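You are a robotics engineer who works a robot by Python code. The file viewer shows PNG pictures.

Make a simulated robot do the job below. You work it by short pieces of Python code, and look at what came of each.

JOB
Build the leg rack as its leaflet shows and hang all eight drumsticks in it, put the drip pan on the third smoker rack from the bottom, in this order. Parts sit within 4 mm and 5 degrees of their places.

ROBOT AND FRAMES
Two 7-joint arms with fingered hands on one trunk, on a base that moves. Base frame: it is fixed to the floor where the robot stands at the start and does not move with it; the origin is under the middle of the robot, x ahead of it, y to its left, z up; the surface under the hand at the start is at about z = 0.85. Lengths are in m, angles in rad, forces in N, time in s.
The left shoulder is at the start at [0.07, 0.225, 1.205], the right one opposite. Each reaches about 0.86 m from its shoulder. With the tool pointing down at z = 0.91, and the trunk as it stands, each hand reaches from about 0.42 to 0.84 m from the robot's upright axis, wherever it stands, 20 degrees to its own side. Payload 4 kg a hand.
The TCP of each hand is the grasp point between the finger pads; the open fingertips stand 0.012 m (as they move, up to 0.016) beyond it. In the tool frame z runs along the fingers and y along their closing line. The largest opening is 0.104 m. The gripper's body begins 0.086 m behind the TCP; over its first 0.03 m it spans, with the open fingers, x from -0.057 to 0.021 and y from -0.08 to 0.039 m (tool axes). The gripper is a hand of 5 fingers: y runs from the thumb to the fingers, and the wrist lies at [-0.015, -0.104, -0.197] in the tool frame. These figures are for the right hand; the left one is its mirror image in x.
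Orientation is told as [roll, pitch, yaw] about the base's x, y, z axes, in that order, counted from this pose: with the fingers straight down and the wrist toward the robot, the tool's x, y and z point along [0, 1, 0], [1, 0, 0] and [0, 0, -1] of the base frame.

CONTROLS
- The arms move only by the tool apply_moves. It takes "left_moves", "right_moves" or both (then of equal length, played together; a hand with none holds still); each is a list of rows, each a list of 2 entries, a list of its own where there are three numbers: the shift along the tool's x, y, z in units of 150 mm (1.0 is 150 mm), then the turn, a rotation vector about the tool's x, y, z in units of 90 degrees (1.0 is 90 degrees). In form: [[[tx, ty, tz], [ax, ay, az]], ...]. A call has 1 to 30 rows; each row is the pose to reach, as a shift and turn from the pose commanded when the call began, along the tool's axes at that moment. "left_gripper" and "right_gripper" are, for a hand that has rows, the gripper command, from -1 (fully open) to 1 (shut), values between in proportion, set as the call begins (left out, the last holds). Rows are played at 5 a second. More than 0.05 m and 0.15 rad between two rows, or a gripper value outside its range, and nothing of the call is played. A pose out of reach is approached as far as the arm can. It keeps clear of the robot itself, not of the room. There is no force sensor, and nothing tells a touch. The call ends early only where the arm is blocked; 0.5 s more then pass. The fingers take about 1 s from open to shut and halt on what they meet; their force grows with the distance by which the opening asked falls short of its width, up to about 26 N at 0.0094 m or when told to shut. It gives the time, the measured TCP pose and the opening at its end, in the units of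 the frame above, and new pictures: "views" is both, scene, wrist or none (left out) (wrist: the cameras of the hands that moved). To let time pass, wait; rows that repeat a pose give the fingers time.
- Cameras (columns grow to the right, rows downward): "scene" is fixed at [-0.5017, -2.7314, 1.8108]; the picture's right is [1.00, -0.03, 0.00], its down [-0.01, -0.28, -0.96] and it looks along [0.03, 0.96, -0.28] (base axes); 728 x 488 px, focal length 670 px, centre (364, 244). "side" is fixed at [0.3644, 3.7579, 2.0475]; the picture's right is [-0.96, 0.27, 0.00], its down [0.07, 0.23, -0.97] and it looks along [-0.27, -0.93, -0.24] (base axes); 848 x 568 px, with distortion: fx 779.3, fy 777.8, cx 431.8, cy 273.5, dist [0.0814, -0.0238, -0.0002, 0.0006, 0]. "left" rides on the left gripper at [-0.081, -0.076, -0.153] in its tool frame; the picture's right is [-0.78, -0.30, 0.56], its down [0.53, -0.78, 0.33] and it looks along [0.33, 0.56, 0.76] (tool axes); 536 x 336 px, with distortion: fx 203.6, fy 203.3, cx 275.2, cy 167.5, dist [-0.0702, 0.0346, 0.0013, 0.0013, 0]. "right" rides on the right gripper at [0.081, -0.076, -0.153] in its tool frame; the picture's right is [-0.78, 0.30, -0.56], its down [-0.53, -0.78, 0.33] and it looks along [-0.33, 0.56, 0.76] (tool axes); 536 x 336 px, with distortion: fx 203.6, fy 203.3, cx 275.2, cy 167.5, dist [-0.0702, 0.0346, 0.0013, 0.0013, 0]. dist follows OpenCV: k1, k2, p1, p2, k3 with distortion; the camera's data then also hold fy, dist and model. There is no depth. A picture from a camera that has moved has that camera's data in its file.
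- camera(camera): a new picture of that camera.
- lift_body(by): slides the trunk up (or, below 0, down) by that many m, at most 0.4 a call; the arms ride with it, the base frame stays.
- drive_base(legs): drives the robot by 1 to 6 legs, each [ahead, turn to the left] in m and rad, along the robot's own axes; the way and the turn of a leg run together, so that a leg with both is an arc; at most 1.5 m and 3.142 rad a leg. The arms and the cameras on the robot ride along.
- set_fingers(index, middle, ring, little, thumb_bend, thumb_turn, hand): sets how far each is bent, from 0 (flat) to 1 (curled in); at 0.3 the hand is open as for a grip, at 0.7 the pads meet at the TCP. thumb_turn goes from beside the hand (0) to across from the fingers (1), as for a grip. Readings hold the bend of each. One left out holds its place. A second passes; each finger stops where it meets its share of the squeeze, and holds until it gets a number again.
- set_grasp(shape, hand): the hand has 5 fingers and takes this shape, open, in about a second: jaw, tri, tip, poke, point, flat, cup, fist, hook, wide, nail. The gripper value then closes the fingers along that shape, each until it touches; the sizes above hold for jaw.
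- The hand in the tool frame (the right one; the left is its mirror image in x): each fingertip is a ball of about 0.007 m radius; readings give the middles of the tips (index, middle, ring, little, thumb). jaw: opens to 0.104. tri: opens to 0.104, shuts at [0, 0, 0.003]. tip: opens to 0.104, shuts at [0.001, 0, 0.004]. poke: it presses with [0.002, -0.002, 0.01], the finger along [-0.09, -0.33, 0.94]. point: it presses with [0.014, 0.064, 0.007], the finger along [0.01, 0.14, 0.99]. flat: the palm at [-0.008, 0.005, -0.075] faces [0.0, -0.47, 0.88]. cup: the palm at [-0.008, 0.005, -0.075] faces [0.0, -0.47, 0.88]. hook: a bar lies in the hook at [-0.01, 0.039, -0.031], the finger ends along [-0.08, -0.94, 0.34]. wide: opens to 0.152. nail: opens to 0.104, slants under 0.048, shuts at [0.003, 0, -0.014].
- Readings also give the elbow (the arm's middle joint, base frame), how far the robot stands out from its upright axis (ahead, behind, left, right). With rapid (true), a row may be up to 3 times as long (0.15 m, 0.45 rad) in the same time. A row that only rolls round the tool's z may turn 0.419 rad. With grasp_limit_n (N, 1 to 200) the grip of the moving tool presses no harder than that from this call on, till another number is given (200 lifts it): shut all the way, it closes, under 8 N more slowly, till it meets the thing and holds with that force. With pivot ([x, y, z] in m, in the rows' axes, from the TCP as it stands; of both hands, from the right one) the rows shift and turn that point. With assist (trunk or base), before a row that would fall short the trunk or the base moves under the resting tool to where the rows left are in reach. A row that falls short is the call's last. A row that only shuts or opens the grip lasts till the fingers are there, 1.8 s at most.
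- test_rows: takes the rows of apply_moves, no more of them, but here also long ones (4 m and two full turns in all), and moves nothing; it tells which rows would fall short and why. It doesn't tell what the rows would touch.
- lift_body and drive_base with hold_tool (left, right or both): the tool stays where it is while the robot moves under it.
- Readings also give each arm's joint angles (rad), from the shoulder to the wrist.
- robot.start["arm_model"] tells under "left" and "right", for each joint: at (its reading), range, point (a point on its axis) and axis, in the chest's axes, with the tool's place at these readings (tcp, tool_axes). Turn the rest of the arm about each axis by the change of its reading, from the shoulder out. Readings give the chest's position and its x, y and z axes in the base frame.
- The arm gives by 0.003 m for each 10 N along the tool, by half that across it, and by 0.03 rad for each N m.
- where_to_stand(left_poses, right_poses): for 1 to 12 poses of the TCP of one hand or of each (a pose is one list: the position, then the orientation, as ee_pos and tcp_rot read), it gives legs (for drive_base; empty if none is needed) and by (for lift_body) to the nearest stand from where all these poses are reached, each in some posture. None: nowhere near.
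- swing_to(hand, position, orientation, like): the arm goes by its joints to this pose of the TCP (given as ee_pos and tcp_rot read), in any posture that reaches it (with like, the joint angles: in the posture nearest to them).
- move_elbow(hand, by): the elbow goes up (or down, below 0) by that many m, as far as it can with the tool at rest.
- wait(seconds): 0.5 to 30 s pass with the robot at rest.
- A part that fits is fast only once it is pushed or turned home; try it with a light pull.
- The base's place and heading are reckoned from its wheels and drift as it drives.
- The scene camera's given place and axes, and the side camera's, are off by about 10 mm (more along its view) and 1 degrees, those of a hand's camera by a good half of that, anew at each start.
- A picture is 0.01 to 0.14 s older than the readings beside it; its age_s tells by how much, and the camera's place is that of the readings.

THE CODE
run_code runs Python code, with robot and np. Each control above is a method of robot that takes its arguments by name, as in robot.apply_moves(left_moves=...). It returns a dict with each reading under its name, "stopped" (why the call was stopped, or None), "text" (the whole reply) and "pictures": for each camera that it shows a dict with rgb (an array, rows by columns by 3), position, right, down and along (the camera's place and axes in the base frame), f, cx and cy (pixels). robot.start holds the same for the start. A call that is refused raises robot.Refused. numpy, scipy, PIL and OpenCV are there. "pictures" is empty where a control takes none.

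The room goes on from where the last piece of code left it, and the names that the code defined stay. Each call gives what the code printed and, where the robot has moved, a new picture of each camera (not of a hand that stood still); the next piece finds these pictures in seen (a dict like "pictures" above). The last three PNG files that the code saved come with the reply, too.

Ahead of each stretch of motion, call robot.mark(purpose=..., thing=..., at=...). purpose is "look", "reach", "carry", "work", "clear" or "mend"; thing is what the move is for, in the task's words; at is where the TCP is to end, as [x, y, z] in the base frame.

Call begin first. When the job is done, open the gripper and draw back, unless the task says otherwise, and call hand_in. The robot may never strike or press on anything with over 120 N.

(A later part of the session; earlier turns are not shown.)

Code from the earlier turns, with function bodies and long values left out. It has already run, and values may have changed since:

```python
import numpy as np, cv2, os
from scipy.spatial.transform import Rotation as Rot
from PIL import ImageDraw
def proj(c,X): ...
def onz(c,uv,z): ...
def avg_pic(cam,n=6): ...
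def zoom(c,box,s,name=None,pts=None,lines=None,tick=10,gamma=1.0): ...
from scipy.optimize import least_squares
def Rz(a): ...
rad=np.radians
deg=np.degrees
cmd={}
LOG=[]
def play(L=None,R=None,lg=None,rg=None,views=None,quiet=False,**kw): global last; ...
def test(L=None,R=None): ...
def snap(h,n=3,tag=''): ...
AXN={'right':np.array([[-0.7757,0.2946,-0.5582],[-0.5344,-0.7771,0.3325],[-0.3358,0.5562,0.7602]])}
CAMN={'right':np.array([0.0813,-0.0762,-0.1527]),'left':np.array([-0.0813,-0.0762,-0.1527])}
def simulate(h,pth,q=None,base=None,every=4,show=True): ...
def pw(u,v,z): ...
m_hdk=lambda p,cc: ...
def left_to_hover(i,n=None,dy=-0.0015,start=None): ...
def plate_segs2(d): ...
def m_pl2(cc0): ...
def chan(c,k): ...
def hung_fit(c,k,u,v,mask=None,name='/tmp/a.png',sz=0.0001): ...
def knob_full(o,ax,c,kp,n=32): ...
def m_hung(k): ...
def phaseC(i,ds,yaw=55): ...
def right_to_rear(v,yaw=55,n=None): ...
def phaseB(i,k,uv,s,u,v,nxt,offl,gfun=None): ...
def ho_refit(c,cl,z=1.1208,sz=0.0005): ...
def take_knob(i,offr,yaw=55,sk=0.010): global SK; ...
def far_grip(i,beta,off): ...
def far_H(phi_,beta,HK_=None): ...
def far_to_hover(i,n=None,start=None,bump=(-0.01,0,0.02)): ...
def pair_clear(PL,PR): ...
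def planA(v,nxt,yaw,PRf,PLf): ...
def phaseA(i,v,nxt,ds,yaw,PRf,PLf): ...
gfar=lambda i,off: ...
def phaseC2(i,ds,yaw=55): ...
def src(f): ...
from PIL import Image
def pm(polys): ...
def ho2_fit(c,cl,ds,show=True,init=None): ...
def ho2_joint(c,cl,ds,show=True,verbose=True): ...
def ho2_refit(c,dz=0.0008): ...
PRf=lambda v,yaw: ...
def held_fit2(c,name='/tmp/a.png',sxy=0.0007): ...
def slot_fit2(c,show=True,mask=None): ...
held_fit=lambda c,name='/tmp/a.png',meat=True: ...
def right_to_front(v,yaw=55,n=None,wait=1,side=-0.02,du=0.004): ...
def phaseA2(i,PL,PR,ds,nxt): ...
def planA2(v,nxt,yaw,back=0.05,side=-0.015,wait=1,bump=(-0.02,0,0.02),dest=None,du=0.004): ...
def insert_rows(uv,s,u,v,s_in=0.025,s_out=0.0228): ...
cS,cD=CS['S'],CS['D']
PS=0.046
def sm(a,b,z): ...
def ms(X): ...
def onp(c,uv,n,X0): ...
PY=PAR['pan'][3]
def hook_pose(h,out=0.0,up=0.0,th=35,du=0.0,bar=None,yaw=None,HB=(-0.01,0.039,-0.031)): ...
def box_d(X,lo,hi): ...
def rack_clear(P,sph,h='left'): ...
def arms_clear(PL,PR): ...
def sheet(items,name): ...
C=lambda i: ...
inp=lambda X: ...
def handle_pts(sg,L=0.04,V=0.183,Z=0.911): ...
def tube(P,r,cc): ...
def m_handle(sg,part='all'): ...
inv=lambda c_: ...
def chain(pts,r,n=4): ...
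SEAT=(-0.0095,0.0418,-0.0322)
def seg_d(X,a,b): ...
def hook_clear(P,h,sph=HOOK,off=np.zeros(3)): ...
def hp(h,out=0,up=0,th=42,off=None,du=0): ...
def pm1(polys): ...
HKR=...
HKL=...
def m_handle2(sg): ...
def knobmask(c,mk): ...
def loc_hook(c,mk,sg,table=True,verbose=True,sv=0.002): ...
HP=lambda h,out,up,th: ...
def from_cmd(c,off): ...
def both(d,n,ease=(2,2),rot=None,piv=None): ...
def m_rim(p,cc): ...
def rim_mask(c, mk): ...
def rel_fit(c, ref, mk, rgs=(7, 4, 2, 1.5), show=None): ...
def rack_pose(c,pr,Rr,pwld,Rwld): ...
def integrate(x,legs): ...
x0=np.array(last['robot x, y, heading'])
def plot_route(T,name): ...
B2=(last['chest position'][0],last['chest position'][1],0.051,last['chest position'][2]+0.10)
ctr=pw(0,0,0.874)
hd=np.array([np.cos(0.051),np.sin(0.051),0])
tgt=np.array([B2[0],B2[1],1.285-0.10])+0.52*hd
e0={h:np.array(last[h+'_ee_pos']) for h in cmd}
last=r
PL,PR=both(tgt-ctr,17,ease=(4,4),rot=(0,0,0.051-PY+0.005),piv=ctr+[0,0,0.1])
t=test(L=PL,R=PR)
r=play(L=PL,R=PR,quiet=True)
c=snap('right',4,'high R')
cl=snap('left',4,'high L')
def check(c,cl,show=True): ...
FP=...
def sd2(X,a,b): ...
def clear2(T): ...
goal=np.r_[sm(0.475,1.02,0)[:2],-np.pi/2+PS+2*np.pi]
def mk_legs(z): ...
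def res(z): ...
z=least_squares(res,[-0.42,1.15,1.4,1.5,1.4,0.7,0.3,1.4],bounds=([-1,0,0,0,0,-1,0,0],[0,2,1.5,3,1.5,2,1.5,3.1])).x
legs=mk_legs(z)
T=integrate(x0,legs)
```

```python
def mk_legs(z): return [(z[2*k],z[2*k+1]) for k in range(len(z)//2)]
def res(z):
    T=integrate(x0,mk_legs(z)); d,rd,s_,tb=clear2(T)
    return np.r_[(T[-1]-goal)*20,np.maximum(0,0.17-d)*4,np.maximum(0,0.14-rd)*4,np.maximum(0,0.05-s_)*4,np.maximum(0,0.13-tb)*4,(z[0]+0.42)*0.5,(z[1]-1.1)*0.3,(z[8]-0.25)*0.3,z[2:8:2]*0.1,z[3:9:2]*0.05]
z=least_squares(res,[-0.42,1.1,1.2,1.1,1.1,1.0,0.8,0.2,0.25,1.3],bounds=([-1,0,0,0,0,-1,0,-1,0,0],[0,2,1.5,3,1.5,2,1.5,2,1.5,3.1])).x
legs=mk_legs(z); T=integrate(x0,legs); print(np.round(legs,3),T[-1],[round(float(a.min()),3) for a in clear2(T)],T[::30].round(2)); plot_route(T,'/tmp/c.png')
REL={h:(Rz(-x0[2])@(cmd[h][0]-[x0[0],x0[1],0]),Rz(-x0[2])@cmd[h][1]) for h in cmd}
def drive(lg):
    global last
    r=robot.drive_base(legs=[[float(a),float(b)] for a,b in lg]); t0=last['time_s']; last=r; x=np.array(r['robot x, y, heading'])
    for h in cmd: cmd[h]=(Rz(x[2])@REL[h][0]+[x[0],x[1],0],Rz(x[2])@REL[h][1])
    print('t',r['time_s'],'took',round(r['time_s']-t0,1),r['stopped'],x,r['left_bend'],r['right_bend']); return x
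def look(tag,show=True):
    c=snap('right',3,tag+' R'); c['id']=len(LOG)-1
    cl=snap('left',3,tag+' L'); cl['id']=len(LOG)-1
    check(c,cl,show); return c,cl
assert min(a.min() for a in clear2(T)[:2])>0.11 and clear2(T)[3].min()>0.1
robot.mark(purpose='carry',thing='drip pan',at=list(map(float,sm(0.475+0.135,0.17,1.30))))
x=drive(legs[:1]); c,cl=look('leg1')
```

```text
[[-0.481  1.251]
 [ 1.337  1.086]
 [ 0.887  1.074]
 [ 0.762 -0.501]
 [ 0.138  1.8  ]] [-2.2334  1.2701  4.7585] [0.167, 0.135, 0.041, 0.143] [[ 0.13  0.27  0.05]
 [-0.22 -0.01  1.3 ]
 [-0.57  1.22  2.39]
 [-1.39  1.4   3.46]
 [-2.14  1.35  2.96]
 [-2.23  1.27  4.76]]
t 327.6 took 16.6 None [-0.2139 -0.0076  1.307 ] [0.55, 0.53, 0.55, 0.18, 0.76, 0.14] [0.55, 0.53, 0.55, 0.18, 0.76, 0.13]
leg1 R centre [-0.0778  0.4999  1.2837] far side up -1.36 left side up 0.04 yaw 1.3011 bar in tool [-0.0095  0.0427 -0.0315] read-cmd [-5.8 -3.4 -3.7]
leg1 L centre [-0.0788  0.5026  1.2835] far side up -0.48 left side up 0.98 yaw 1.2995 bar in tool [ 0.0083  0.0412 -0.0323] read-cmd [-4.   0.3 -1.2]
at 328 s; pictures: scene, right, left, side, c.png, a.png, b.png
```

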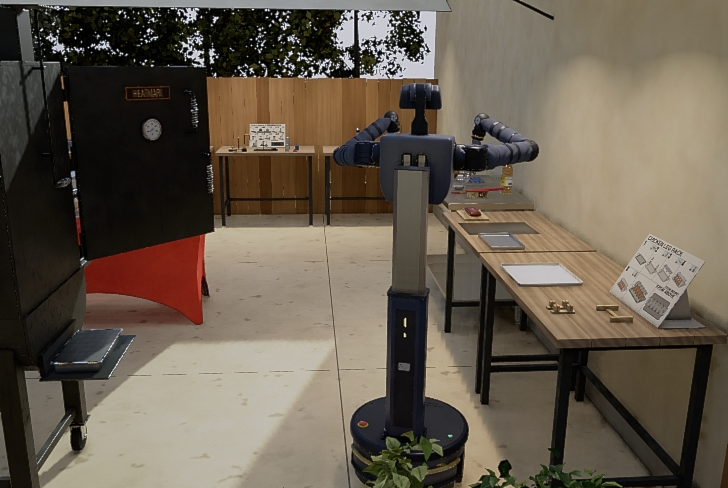

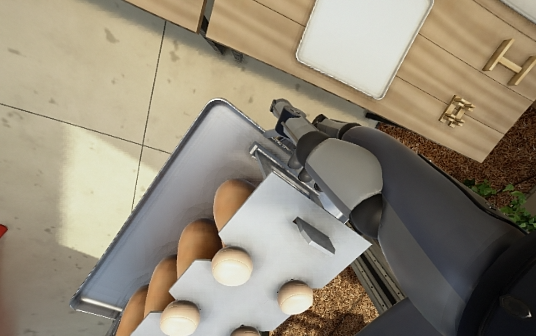

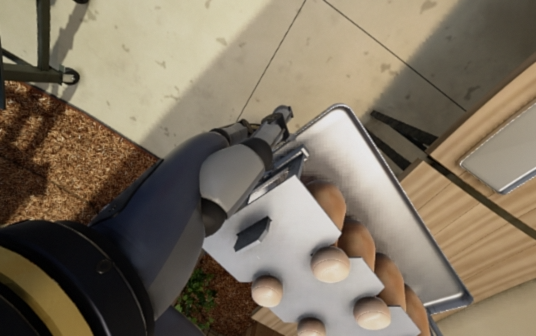

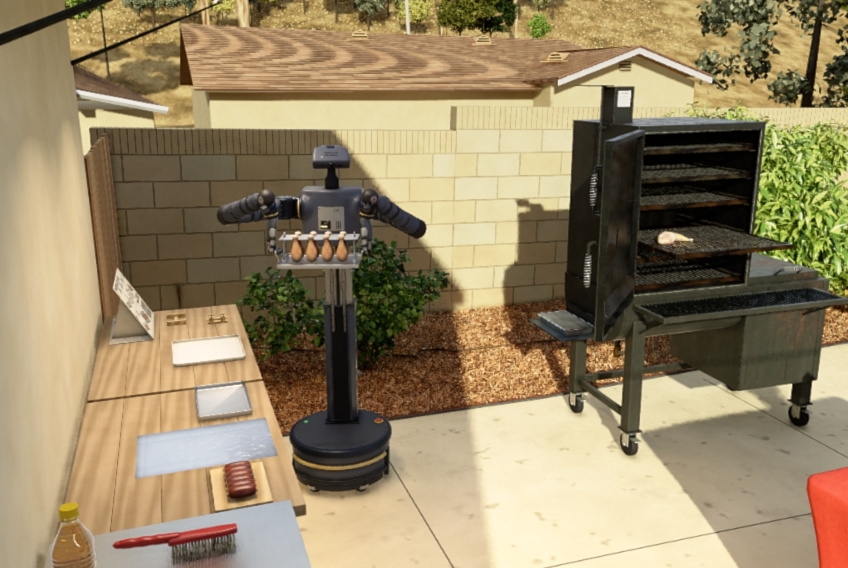

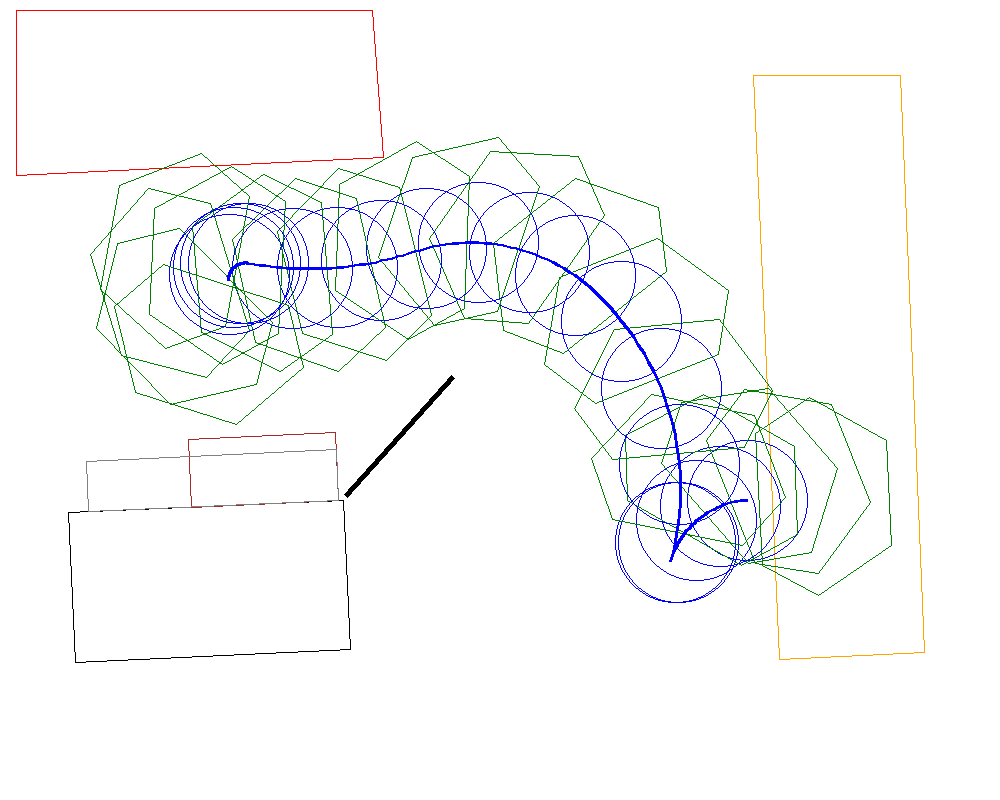

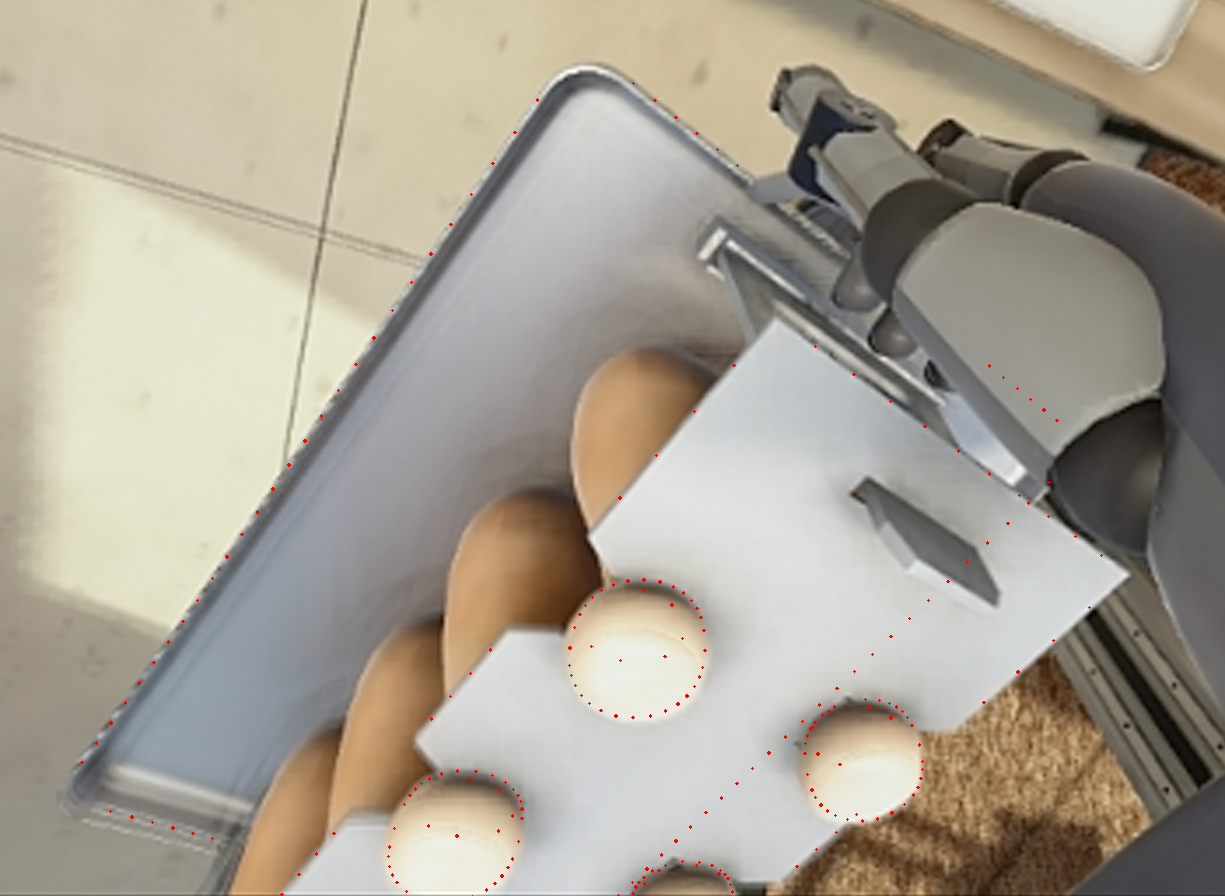

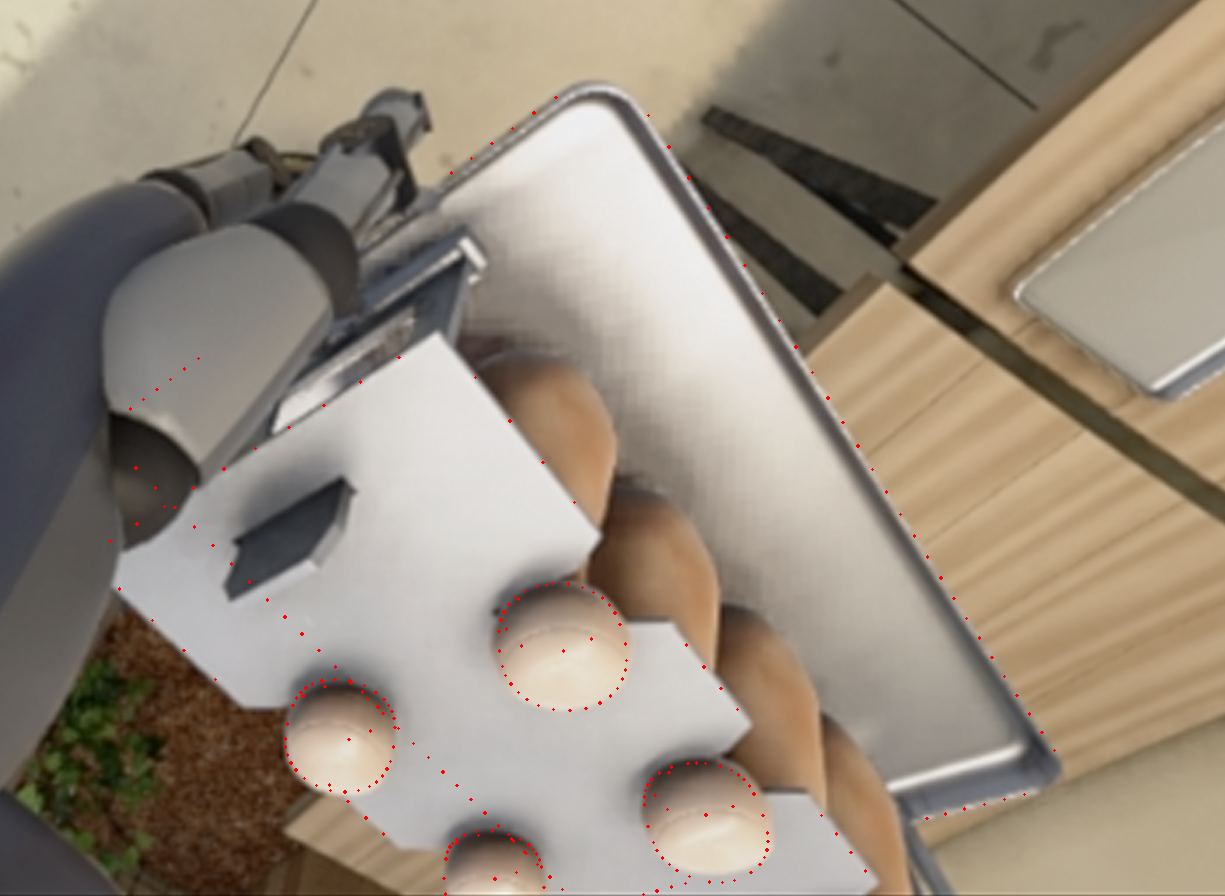

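```python
x=drive([(1.337,1.08)]); c,cl=look('leg2',show=False)
S=avg_pic('scene',3); D=avg_pic('side',3)
def rack_lines(ctr,yaw):
    Q=Rz(yaw); f=lambda pts: np.array([ctr+Q@np.array(p) for p in pts])
    return [f([(0.11,0.171,0.013),(0.11,-0.171,0.013),(-0.11,-0.171,0.013),(-0.11,0.171,0.013),(0.11,0.171,0.013)]),f([(0.05,0.165,0.111),(0.05,-0.165,0.111),(-0.05,-0.165,0.111),(-0.05,0.165,0.111),(0.05,0.165,0.111)])]
def base_ring(x,z=0.27,r=0.25): a=np.linspace(0,2*np.pi,40); return np.c_[x[0]+r*np.cos(a),x[1]+r*np.sin(a),np.full(40,z)]
PANREL=np.array([0.5295,-0.004,1.2845])
def show_pose(x,S,D):
    ctr=Rz(x[2])@PANREL+[x[0],x[1],0]; L=rack_lines(ctr,x[2]+0.002)
    for cam,img,nm in ((cS,S,'/tmp/a.png'),(cD,D,'/tmp/b.png')):
        u,v=proj(cam,ctr); zoom(img,(u-70,v-70,u+70,v+30),8,nm,lines=[proj(cam,l) for l in L],tick=10,gamma=0.8)
show_pose(x,S,D)
```

```text
t 355.4 took 27.8 None [-0.5535  1.2008  2.403 ] [0.55, 0.53, 0.54, 0.18, 0.76, 0.14] [0.55, 0.53, 0.54, 0.18, 0.76, 0.13]
leg2 R centre [-0.9243  1.5392  1.294 ] far side up 0.95 left side up 0.37 yaw 2.4054 bar in tool [-0.0085  0.043  -0.032 ] read-cmd [ 20.4 -23.    6.3]
leg2 L centre [-0.9254  1.5405  1.2933] far side up 0.9 left side up 0.82 yaw 2.4026 bar in tool [ 0.008   0.0396 -0.0311] read-cmd [ 18.9 -21.1   8.5]
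at 358 s; pictures: scene, right, left, side, a.png, b.png
```

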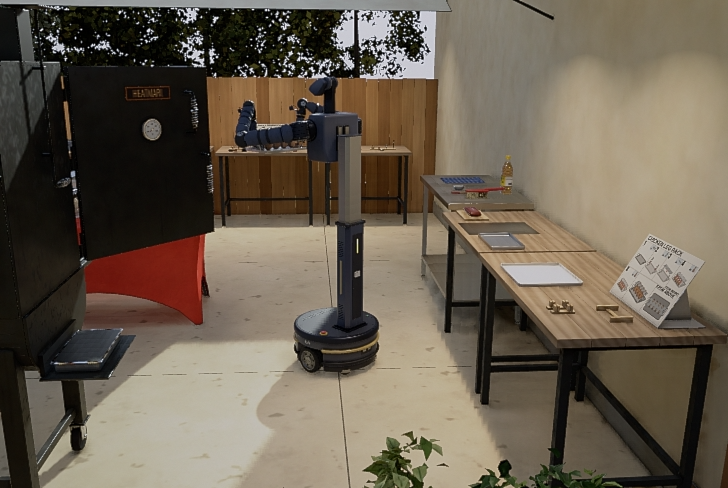

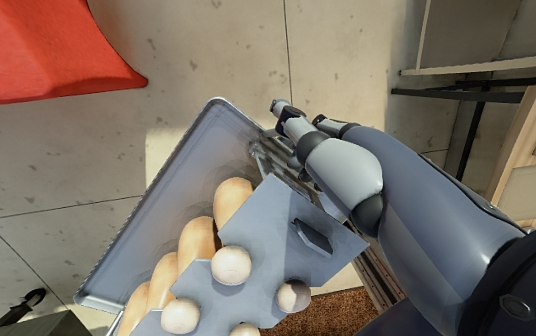

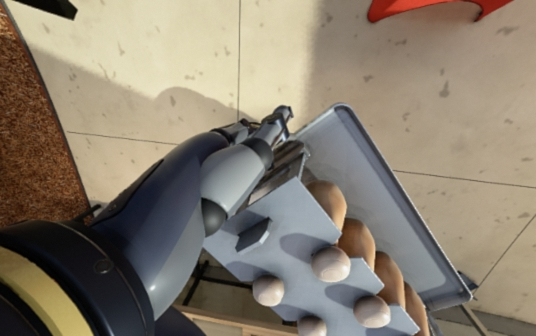

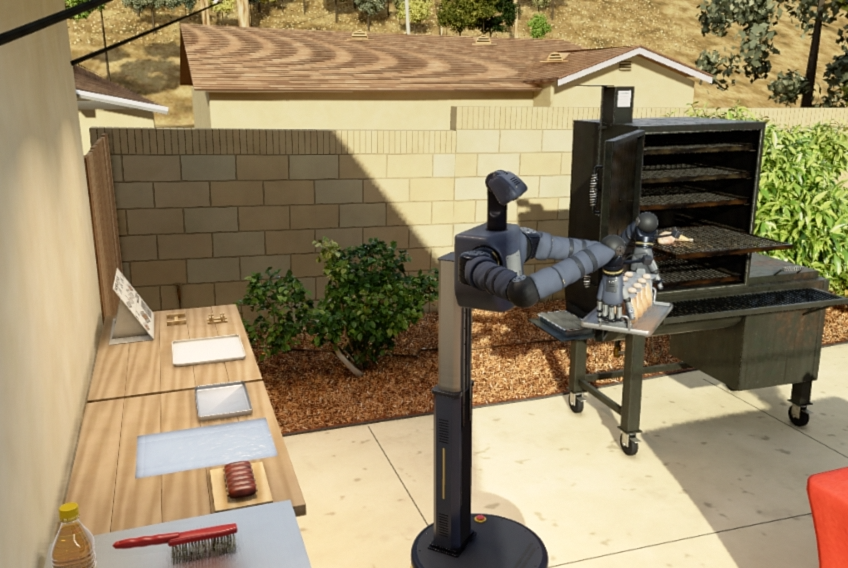

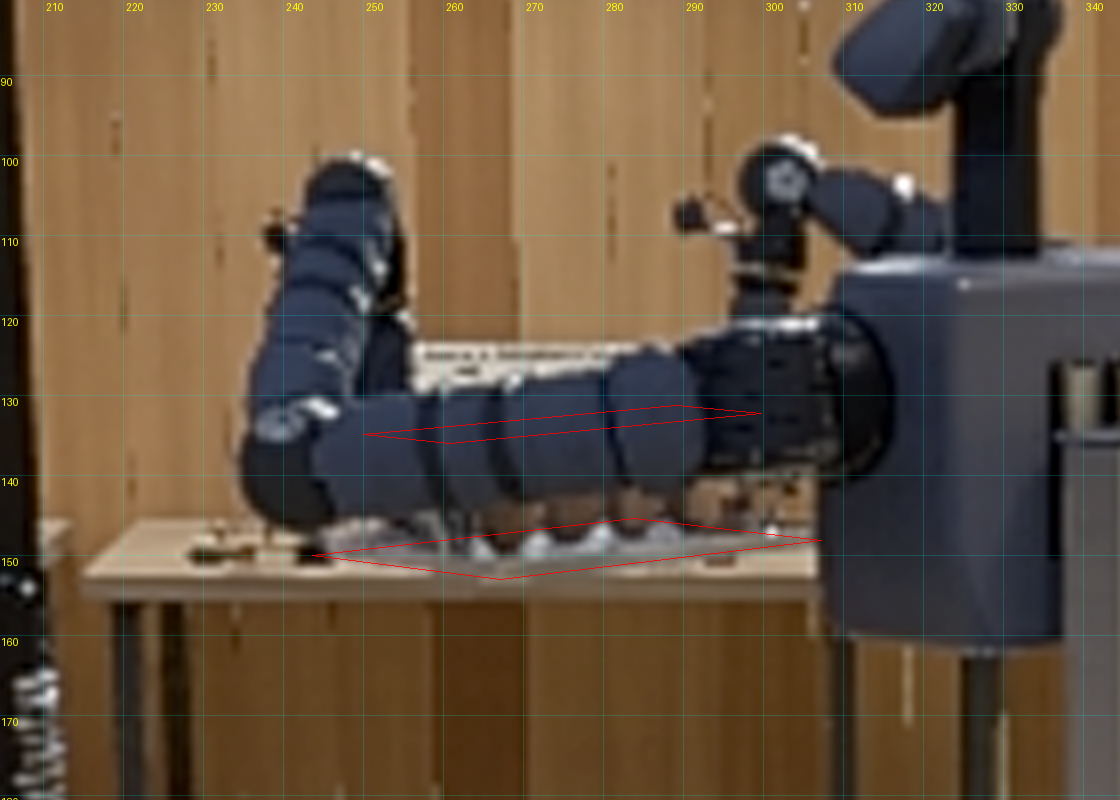

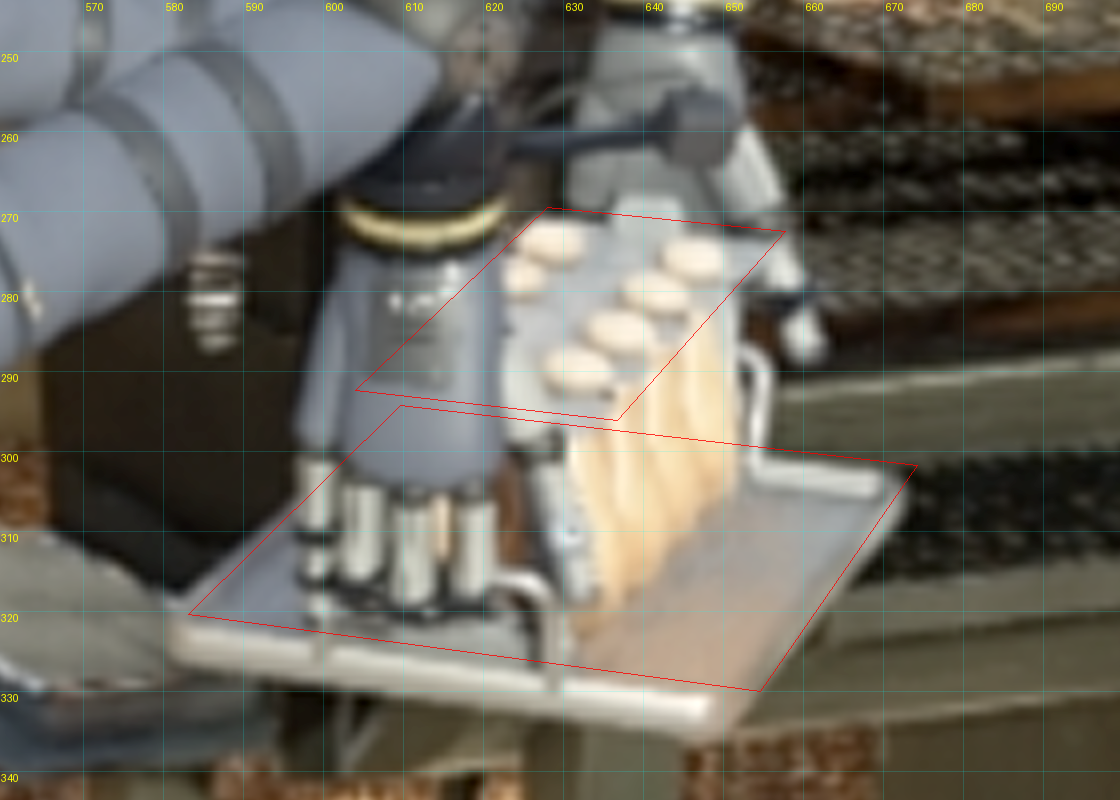

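```python
def look(tag,show=True,use_read=False):
    out=[]
    for h in ('right','left'):
        x=snap(h,3,tag+' '+h[0].upper()); x['id']=len(LOG)-1
        if not use_read:
            p,R=x['cmd']; sg=1 if h=='left' else -1; hd=last['robot x, y, heading'][2]
            x['read']=(p+[0,0,-0.0035],Rot.from_rotvec(np.array([np.cos(hd),np.sin(hd),0])*rad(-0.95*sg)).as_matrix()@R)
        out.append(x)
    check(*out,show); return out
c,cl=look('leg2b')
print(c['position'],c['cmd'][0]+c['cmd'][1]@CAMN['right'])
```

```text
leg2b R centre [-0.9466  1.5585  1.2868] far side up -0.46 left side up 1.38 yaw 2.4008 bar in tool [-0.0086  0.042  -0.0286] read-cmd [ 0.   0.  -3.5]
leg2b L centre [-0.9436  1.5602  1.2851] far side up -0.86 left side up -0.6 yaw 2.4074 bar in tool [ 0.0079  0.0421 -0.0314] read-cmd [ 0.   0.  -3.5]
[-0.8696  1.7669  1.5095] [-0.8796  1.768   1.517 ]
at 358 s; pictures: a.png, b.png
```

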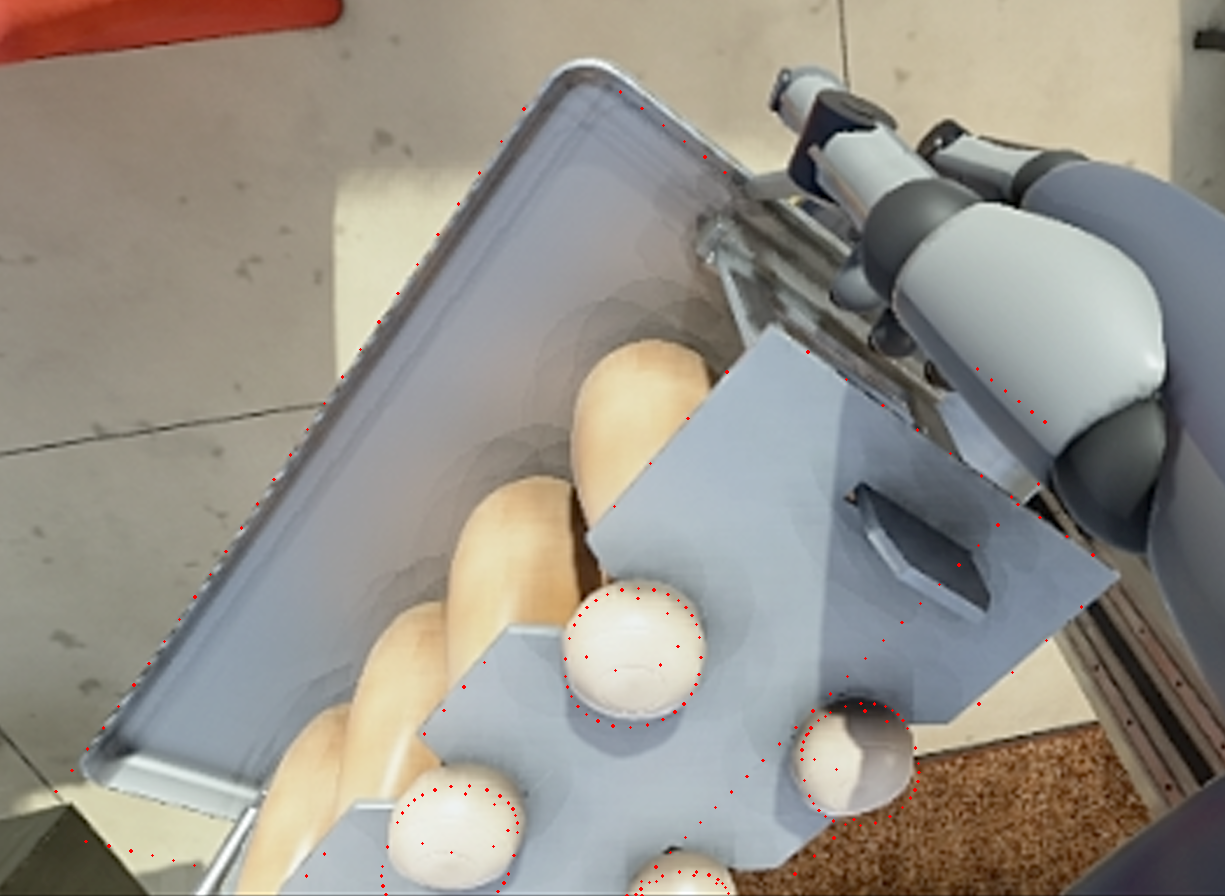

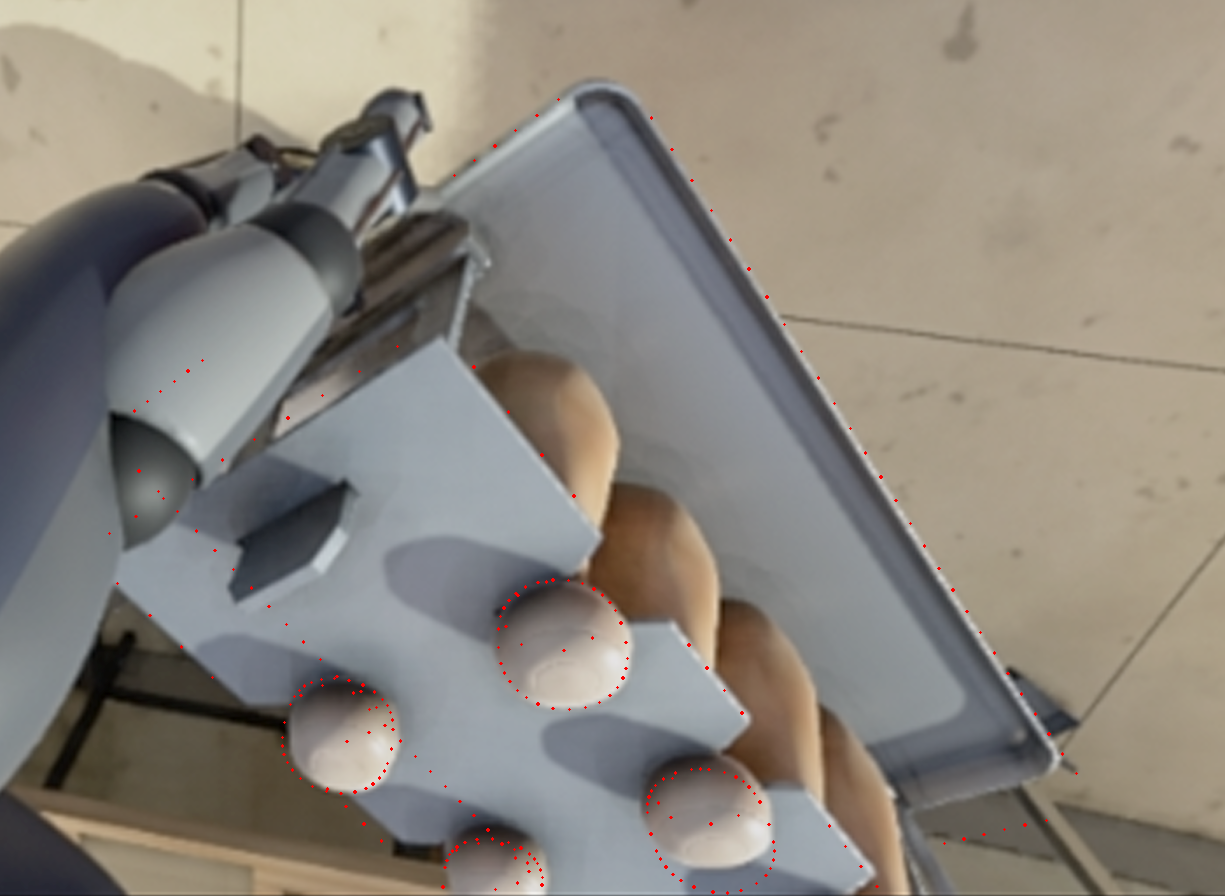

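```python
def tool_read(x):
    R=np.array([x['right'],x['down'],x['along']]).T@np.linalg.inv(AXN[x['h']].T); U,_,Vt=np.linalg.svd(R); R=U@Vt
    return np.array(x['position'])-R@CAMN[x['h']],R
def in_robot(p,R,xb): Q=Rz(-xb[2]); return Q@(p-[xb[0],xb[1],0]),Q@R
for i in range(len(LOG)-10,len(LOG)):
    x_=LOG[i]; p,R=tool_read(x_); sg=1 if x_['h']=='left' else -1; pc,Rc_=x_['cmd']; hd=np.arctan2(Rc_[1,0],Rc_[0,0])+(np.pi if sg==1 else 0)
    S_=np.array([-sg*SEAT[0],SEAT[1],SEAT[2]])
    print(i,x_['tag'],'seat d (ahead,left,up)',(Rz(-hd)@(p+R@S_-pc-Rc_@S_)*1000).round(1),'rot',deg(Rz(-hd)@Rot.from_matrix(R@Rc_.T).as_rotvec()).round(2),x_['q'])
print(last['chest position'],last['chest axes'])
```

```text
161 lift R seat d (ahead,left,up) [-0.2  1.5 -5.1] rot [ 1.06 -0.17  0.07] [ 1.054  0.553 -1.278  1.225  1.335 -1.314  2.133]
162 lift L seat d (ahead,left,up) [ 0.1 -0.8 -3.3] rot [-1.06  0.18 -0.1 ] [ 0.63   0.23  -0.372  1.3    0.613 -1.758  1.946]
163 high R seat d (ahead,left,up) [-0.3  1.6 -4.8] rot [ 1.02 -0.04  0.2 ] [ 1.587  0.742 -1.223  1.646  1.74  -1.758  2.512]
164 high L seat d (ahead,left,up) [ 0.9 -0.2 -2.3] rot [-1.02 -0.2  -0.24] [ 1.356  0.618 -0.866  1.637  1.541 -1.981  2.541]
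165 leg1 R seat d (ahead,left,up) [-3.   4.6 -8.1] rot [1.7  0.15 0.24] [ 1.588  0.738 -1.225  1.642  1.74  -1.763  2.51 ]
166 leg1 L seat d (ahead,left,up) [-0.5  4.3 -5.2] rot [-1.86 -0.11 -0.52] [ 1.358  0.618 -0.864  1.637  1.543 -1.983  2.543]
167 leg2 R seat d (ahead,left,up) [ 13.3   1.6 -15.2] rot [2.61 0.26 0.06] [ 1.581  0.775 -1.206  1.705  1.756 -1.749  2.536]
168 leg2 L seat d (ahead,left,up) [-5.4  1.  -6.1] rot [-2.59 -0.85 -0.73] [ 1.34   0.642 -0.843  1.702  1.564 -1.979  2.578]
169 leg2b R seat d (ahead,left,up) [-6.7  1.9 -7.6] rot [ 2.7  -0.51  0.16] [ 1.581  0.775 -1.206  1.705  1.756 -1.749  2.536]
170 leg2b L seat d (ahead,left,up) [-3.6  2.7 -5.9] rot [-2.56 -0.49 -0.51] [ 1.34   0.642 -0.843  1.702  1.564 -1.979  2.578]
[-0.5454, 1.189, 1.4438] [[-0.7387, 0.674, 0.0119], [-0.674, -0.7387, -0.001], [0.0081, -0.0088, 0.9999]]
at 358 s; pictures: none, as the robot has not moved
```

```python
x0=np.array(last['robot x, y, heading'])
def clear3(T):
    d,rd,s_,_=clear2(np.r_[T,T[-1:].repeat(10,0)]); return d,rd,s_
def res(z):
    T=integrate(x0,mk_legs(z)); d,rd,s_=clear3(T)
    return np.r_[(T[-1]-goal)*20,np.maximum(0,0.17-d)*4,np.maximum(0,0.14-rd)*4,np.maximum(0,0.05-s_)*4,(z[4]-0.2)*0.3,z[0:4:2]*0.1,z[1:5:2]*0.05]
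z=least_squares(res,[0.887,1.074,0.762,-0.5,0.138,1.8],bounds=([0,-1,0,-1,0,0],[1.5,2,1.5,2,1.5,3.1])).x
legs=mk_legs(z); T=integrate(x0,legs); print(np.round(legs,3),T[-1],[round(float(a.min()),3) for a in clear3(T)],T[::30].round(2))
assert clear3(T)[0].min()>0.14 and clear3(T)[1].min()>0.11
x=drive(legs); c,cl=look('front',show=False)
for x_ in (c,cl):
    p,R=tool_read(x_); sg=1 if x_['h']=='left' else -1; pc,Rc_=x_['cmd']; hd=x[2]; S_=np.array([-sg*SEAT[0],SEAT[1],SEAT[2]])
    print(x_['tag'],'seat d (ahead,left,up)',(Rz(-hd)@(p+R@S_-pc-Rc_@S_)*1000).round(1),'rot',deg(Rz(-hd)@Rot.from_matrix(R@Rc_.T).as_rotvec()).round(2))
```

```text
[[ 0.941  1.05 ]
 [ 0.72  -0.503]
 [ 0.138  1.809]] [-2.2334  1.2702  4.7585] [0.164, 0.132, 0.041] [[-0.55  1.2   2.4 ]
 [-1.43  1.39  3.45]
 [-2.14  1.35  2.95]
 [-2.23  1.27  4.76]]
t 413.4 took 58.0 None [-2.2181  1.2522 -1.496 ] [0.54, 0.53, 0.55, 0.17, 0.76, 0.13] [0.54, 0.53, 0.55, 0.18, 0.75, 0.13]
front R centre [-2.1853  0.7225  1.2825] far side up 2.16 left side up -1.56 yaw -1.4859 bar in tool [-0.0099  0.0407 -0.0351] read-cmd [ 0.   0.  -3.5]
front L centre [-2.1815  0.7262  1.287 ] far side up -0.3 left side up -2.51 yaw -1.4985 bar in tool [ 0.0103  0.0467 -0.0302] read-cmd [ 0.   0.  -3.5]
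front R seat d (ahead,left,up) [ -7.7  -2.5 -11.6] rot [ 3.62 -0.2   0.11]
front L seat d (ahead,left,up) [ -2.   -1.1 -10.8] rot [-3.51 -0.15 -0.33]
at 414 s; pictures: scene, right, left, side
```

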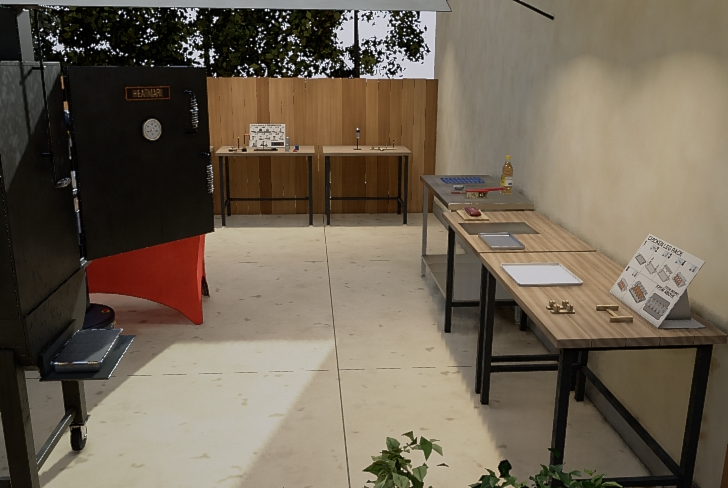

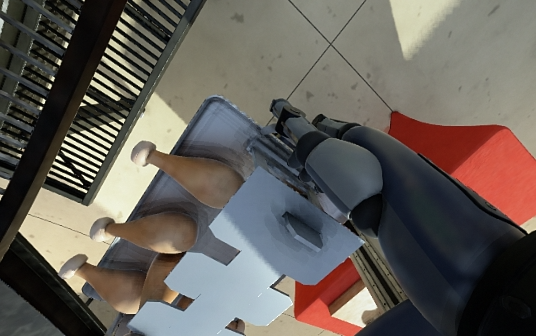

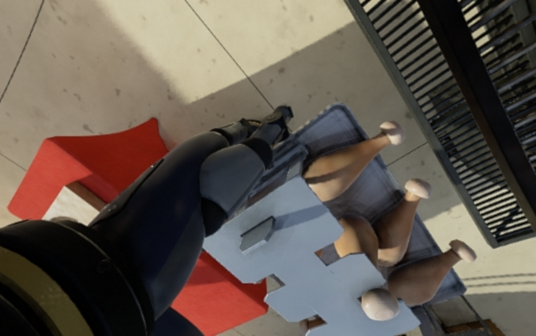

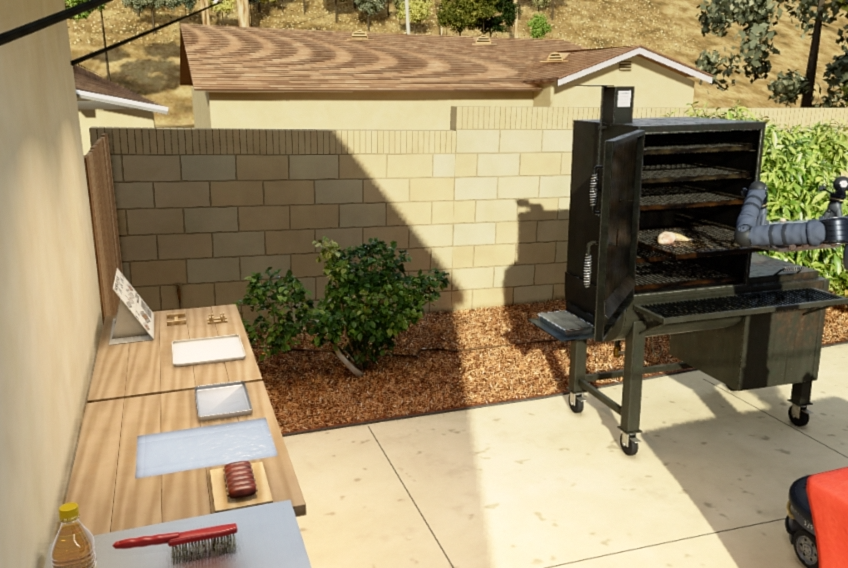

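```python
print(last['text'])
c=snap('right',5,'mishap R'); c['id']=len(LOG)-1
cl=snap('left',5,'mishap L'); cl['id']=len(LOG)-1
zoom(c,(0,0,536,336),2.6,'/tmp/a.png',tick=0,gamma=0.6); zoom(cl,(0,0,536,336),2.6,'/tmp/b.png',tick=0,gamma=0.6)
D=avg_pic('side',5); zoom(D,(700,160,848,300),9,'/tmp/c.png',tick=0,gamma=0.6)
```

```text
time_s: 413.4
left_ee_pos: [-2.0454, 0.724, 1.3527]
left_tcp_rot: [-0.003, 0.883, 0.073]
left_gripper_width: 0.0343
left_shape: fingers
left_bend: [0.54, 0.53, 0.55, 0.17, 0.76, 0.13]
left_fingertips: [[-0.0079, 0.0382, -0.016], [0.0098, 0.0367, -0.0098], [0.0293, 0.0339, -0.0149], [0.0491, 0.0653, -0.025], [-0.0496, 0.048, -0.0411]]
left_joint angles: [1.323, 0.637, -0.845, 1.665, 1.545, -1.96, 2.545]
left_elbow: [-1.7832, 0.9453, 1.3948]
right_ee_pos: [-2.314, 0.7071, 1.3521]
right_tcp_rot: [0.007, 0.884, -3.052]
right_gripper_width: 0.035
right_shape: fingers
right_bend: [0.54, 0.53, 0.55, 0.18, 0.75, 0.13]
right_fingertips: [[0.0079, 0.0385, -0.0148], [-0.0116, 0.0369, -0.0102], [-0.0291, 0.0339, -0.0147], [-0.0501, 0.0651, -0.0241], [0.0494, 0.0498, -0.0424]]
right_joint angles: [1.545, 0.764, -1.189, 1.676, 1.735, -1.738, 2.508]
right_elbow: [-2.6333, 0.8973, 1.4498]
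trunk travel left (down, up): [-0.942, -0.002]
robot x, y, heading: [-2.2181, 1.2522, -1.496]
stands out: [0.599, 0.27, 0.493, 0.514]
chest position: [-2.2157, 1.2463, 1.4466]
chest axes: [[0.0738, -0.9973, -0.0036], [0.9973, 0.0738, -0.0023], [0.0026, -0.0034, 1.0]]
cut short: leg 1
at 415 s; pictures: a.png, b.png, c.png
```

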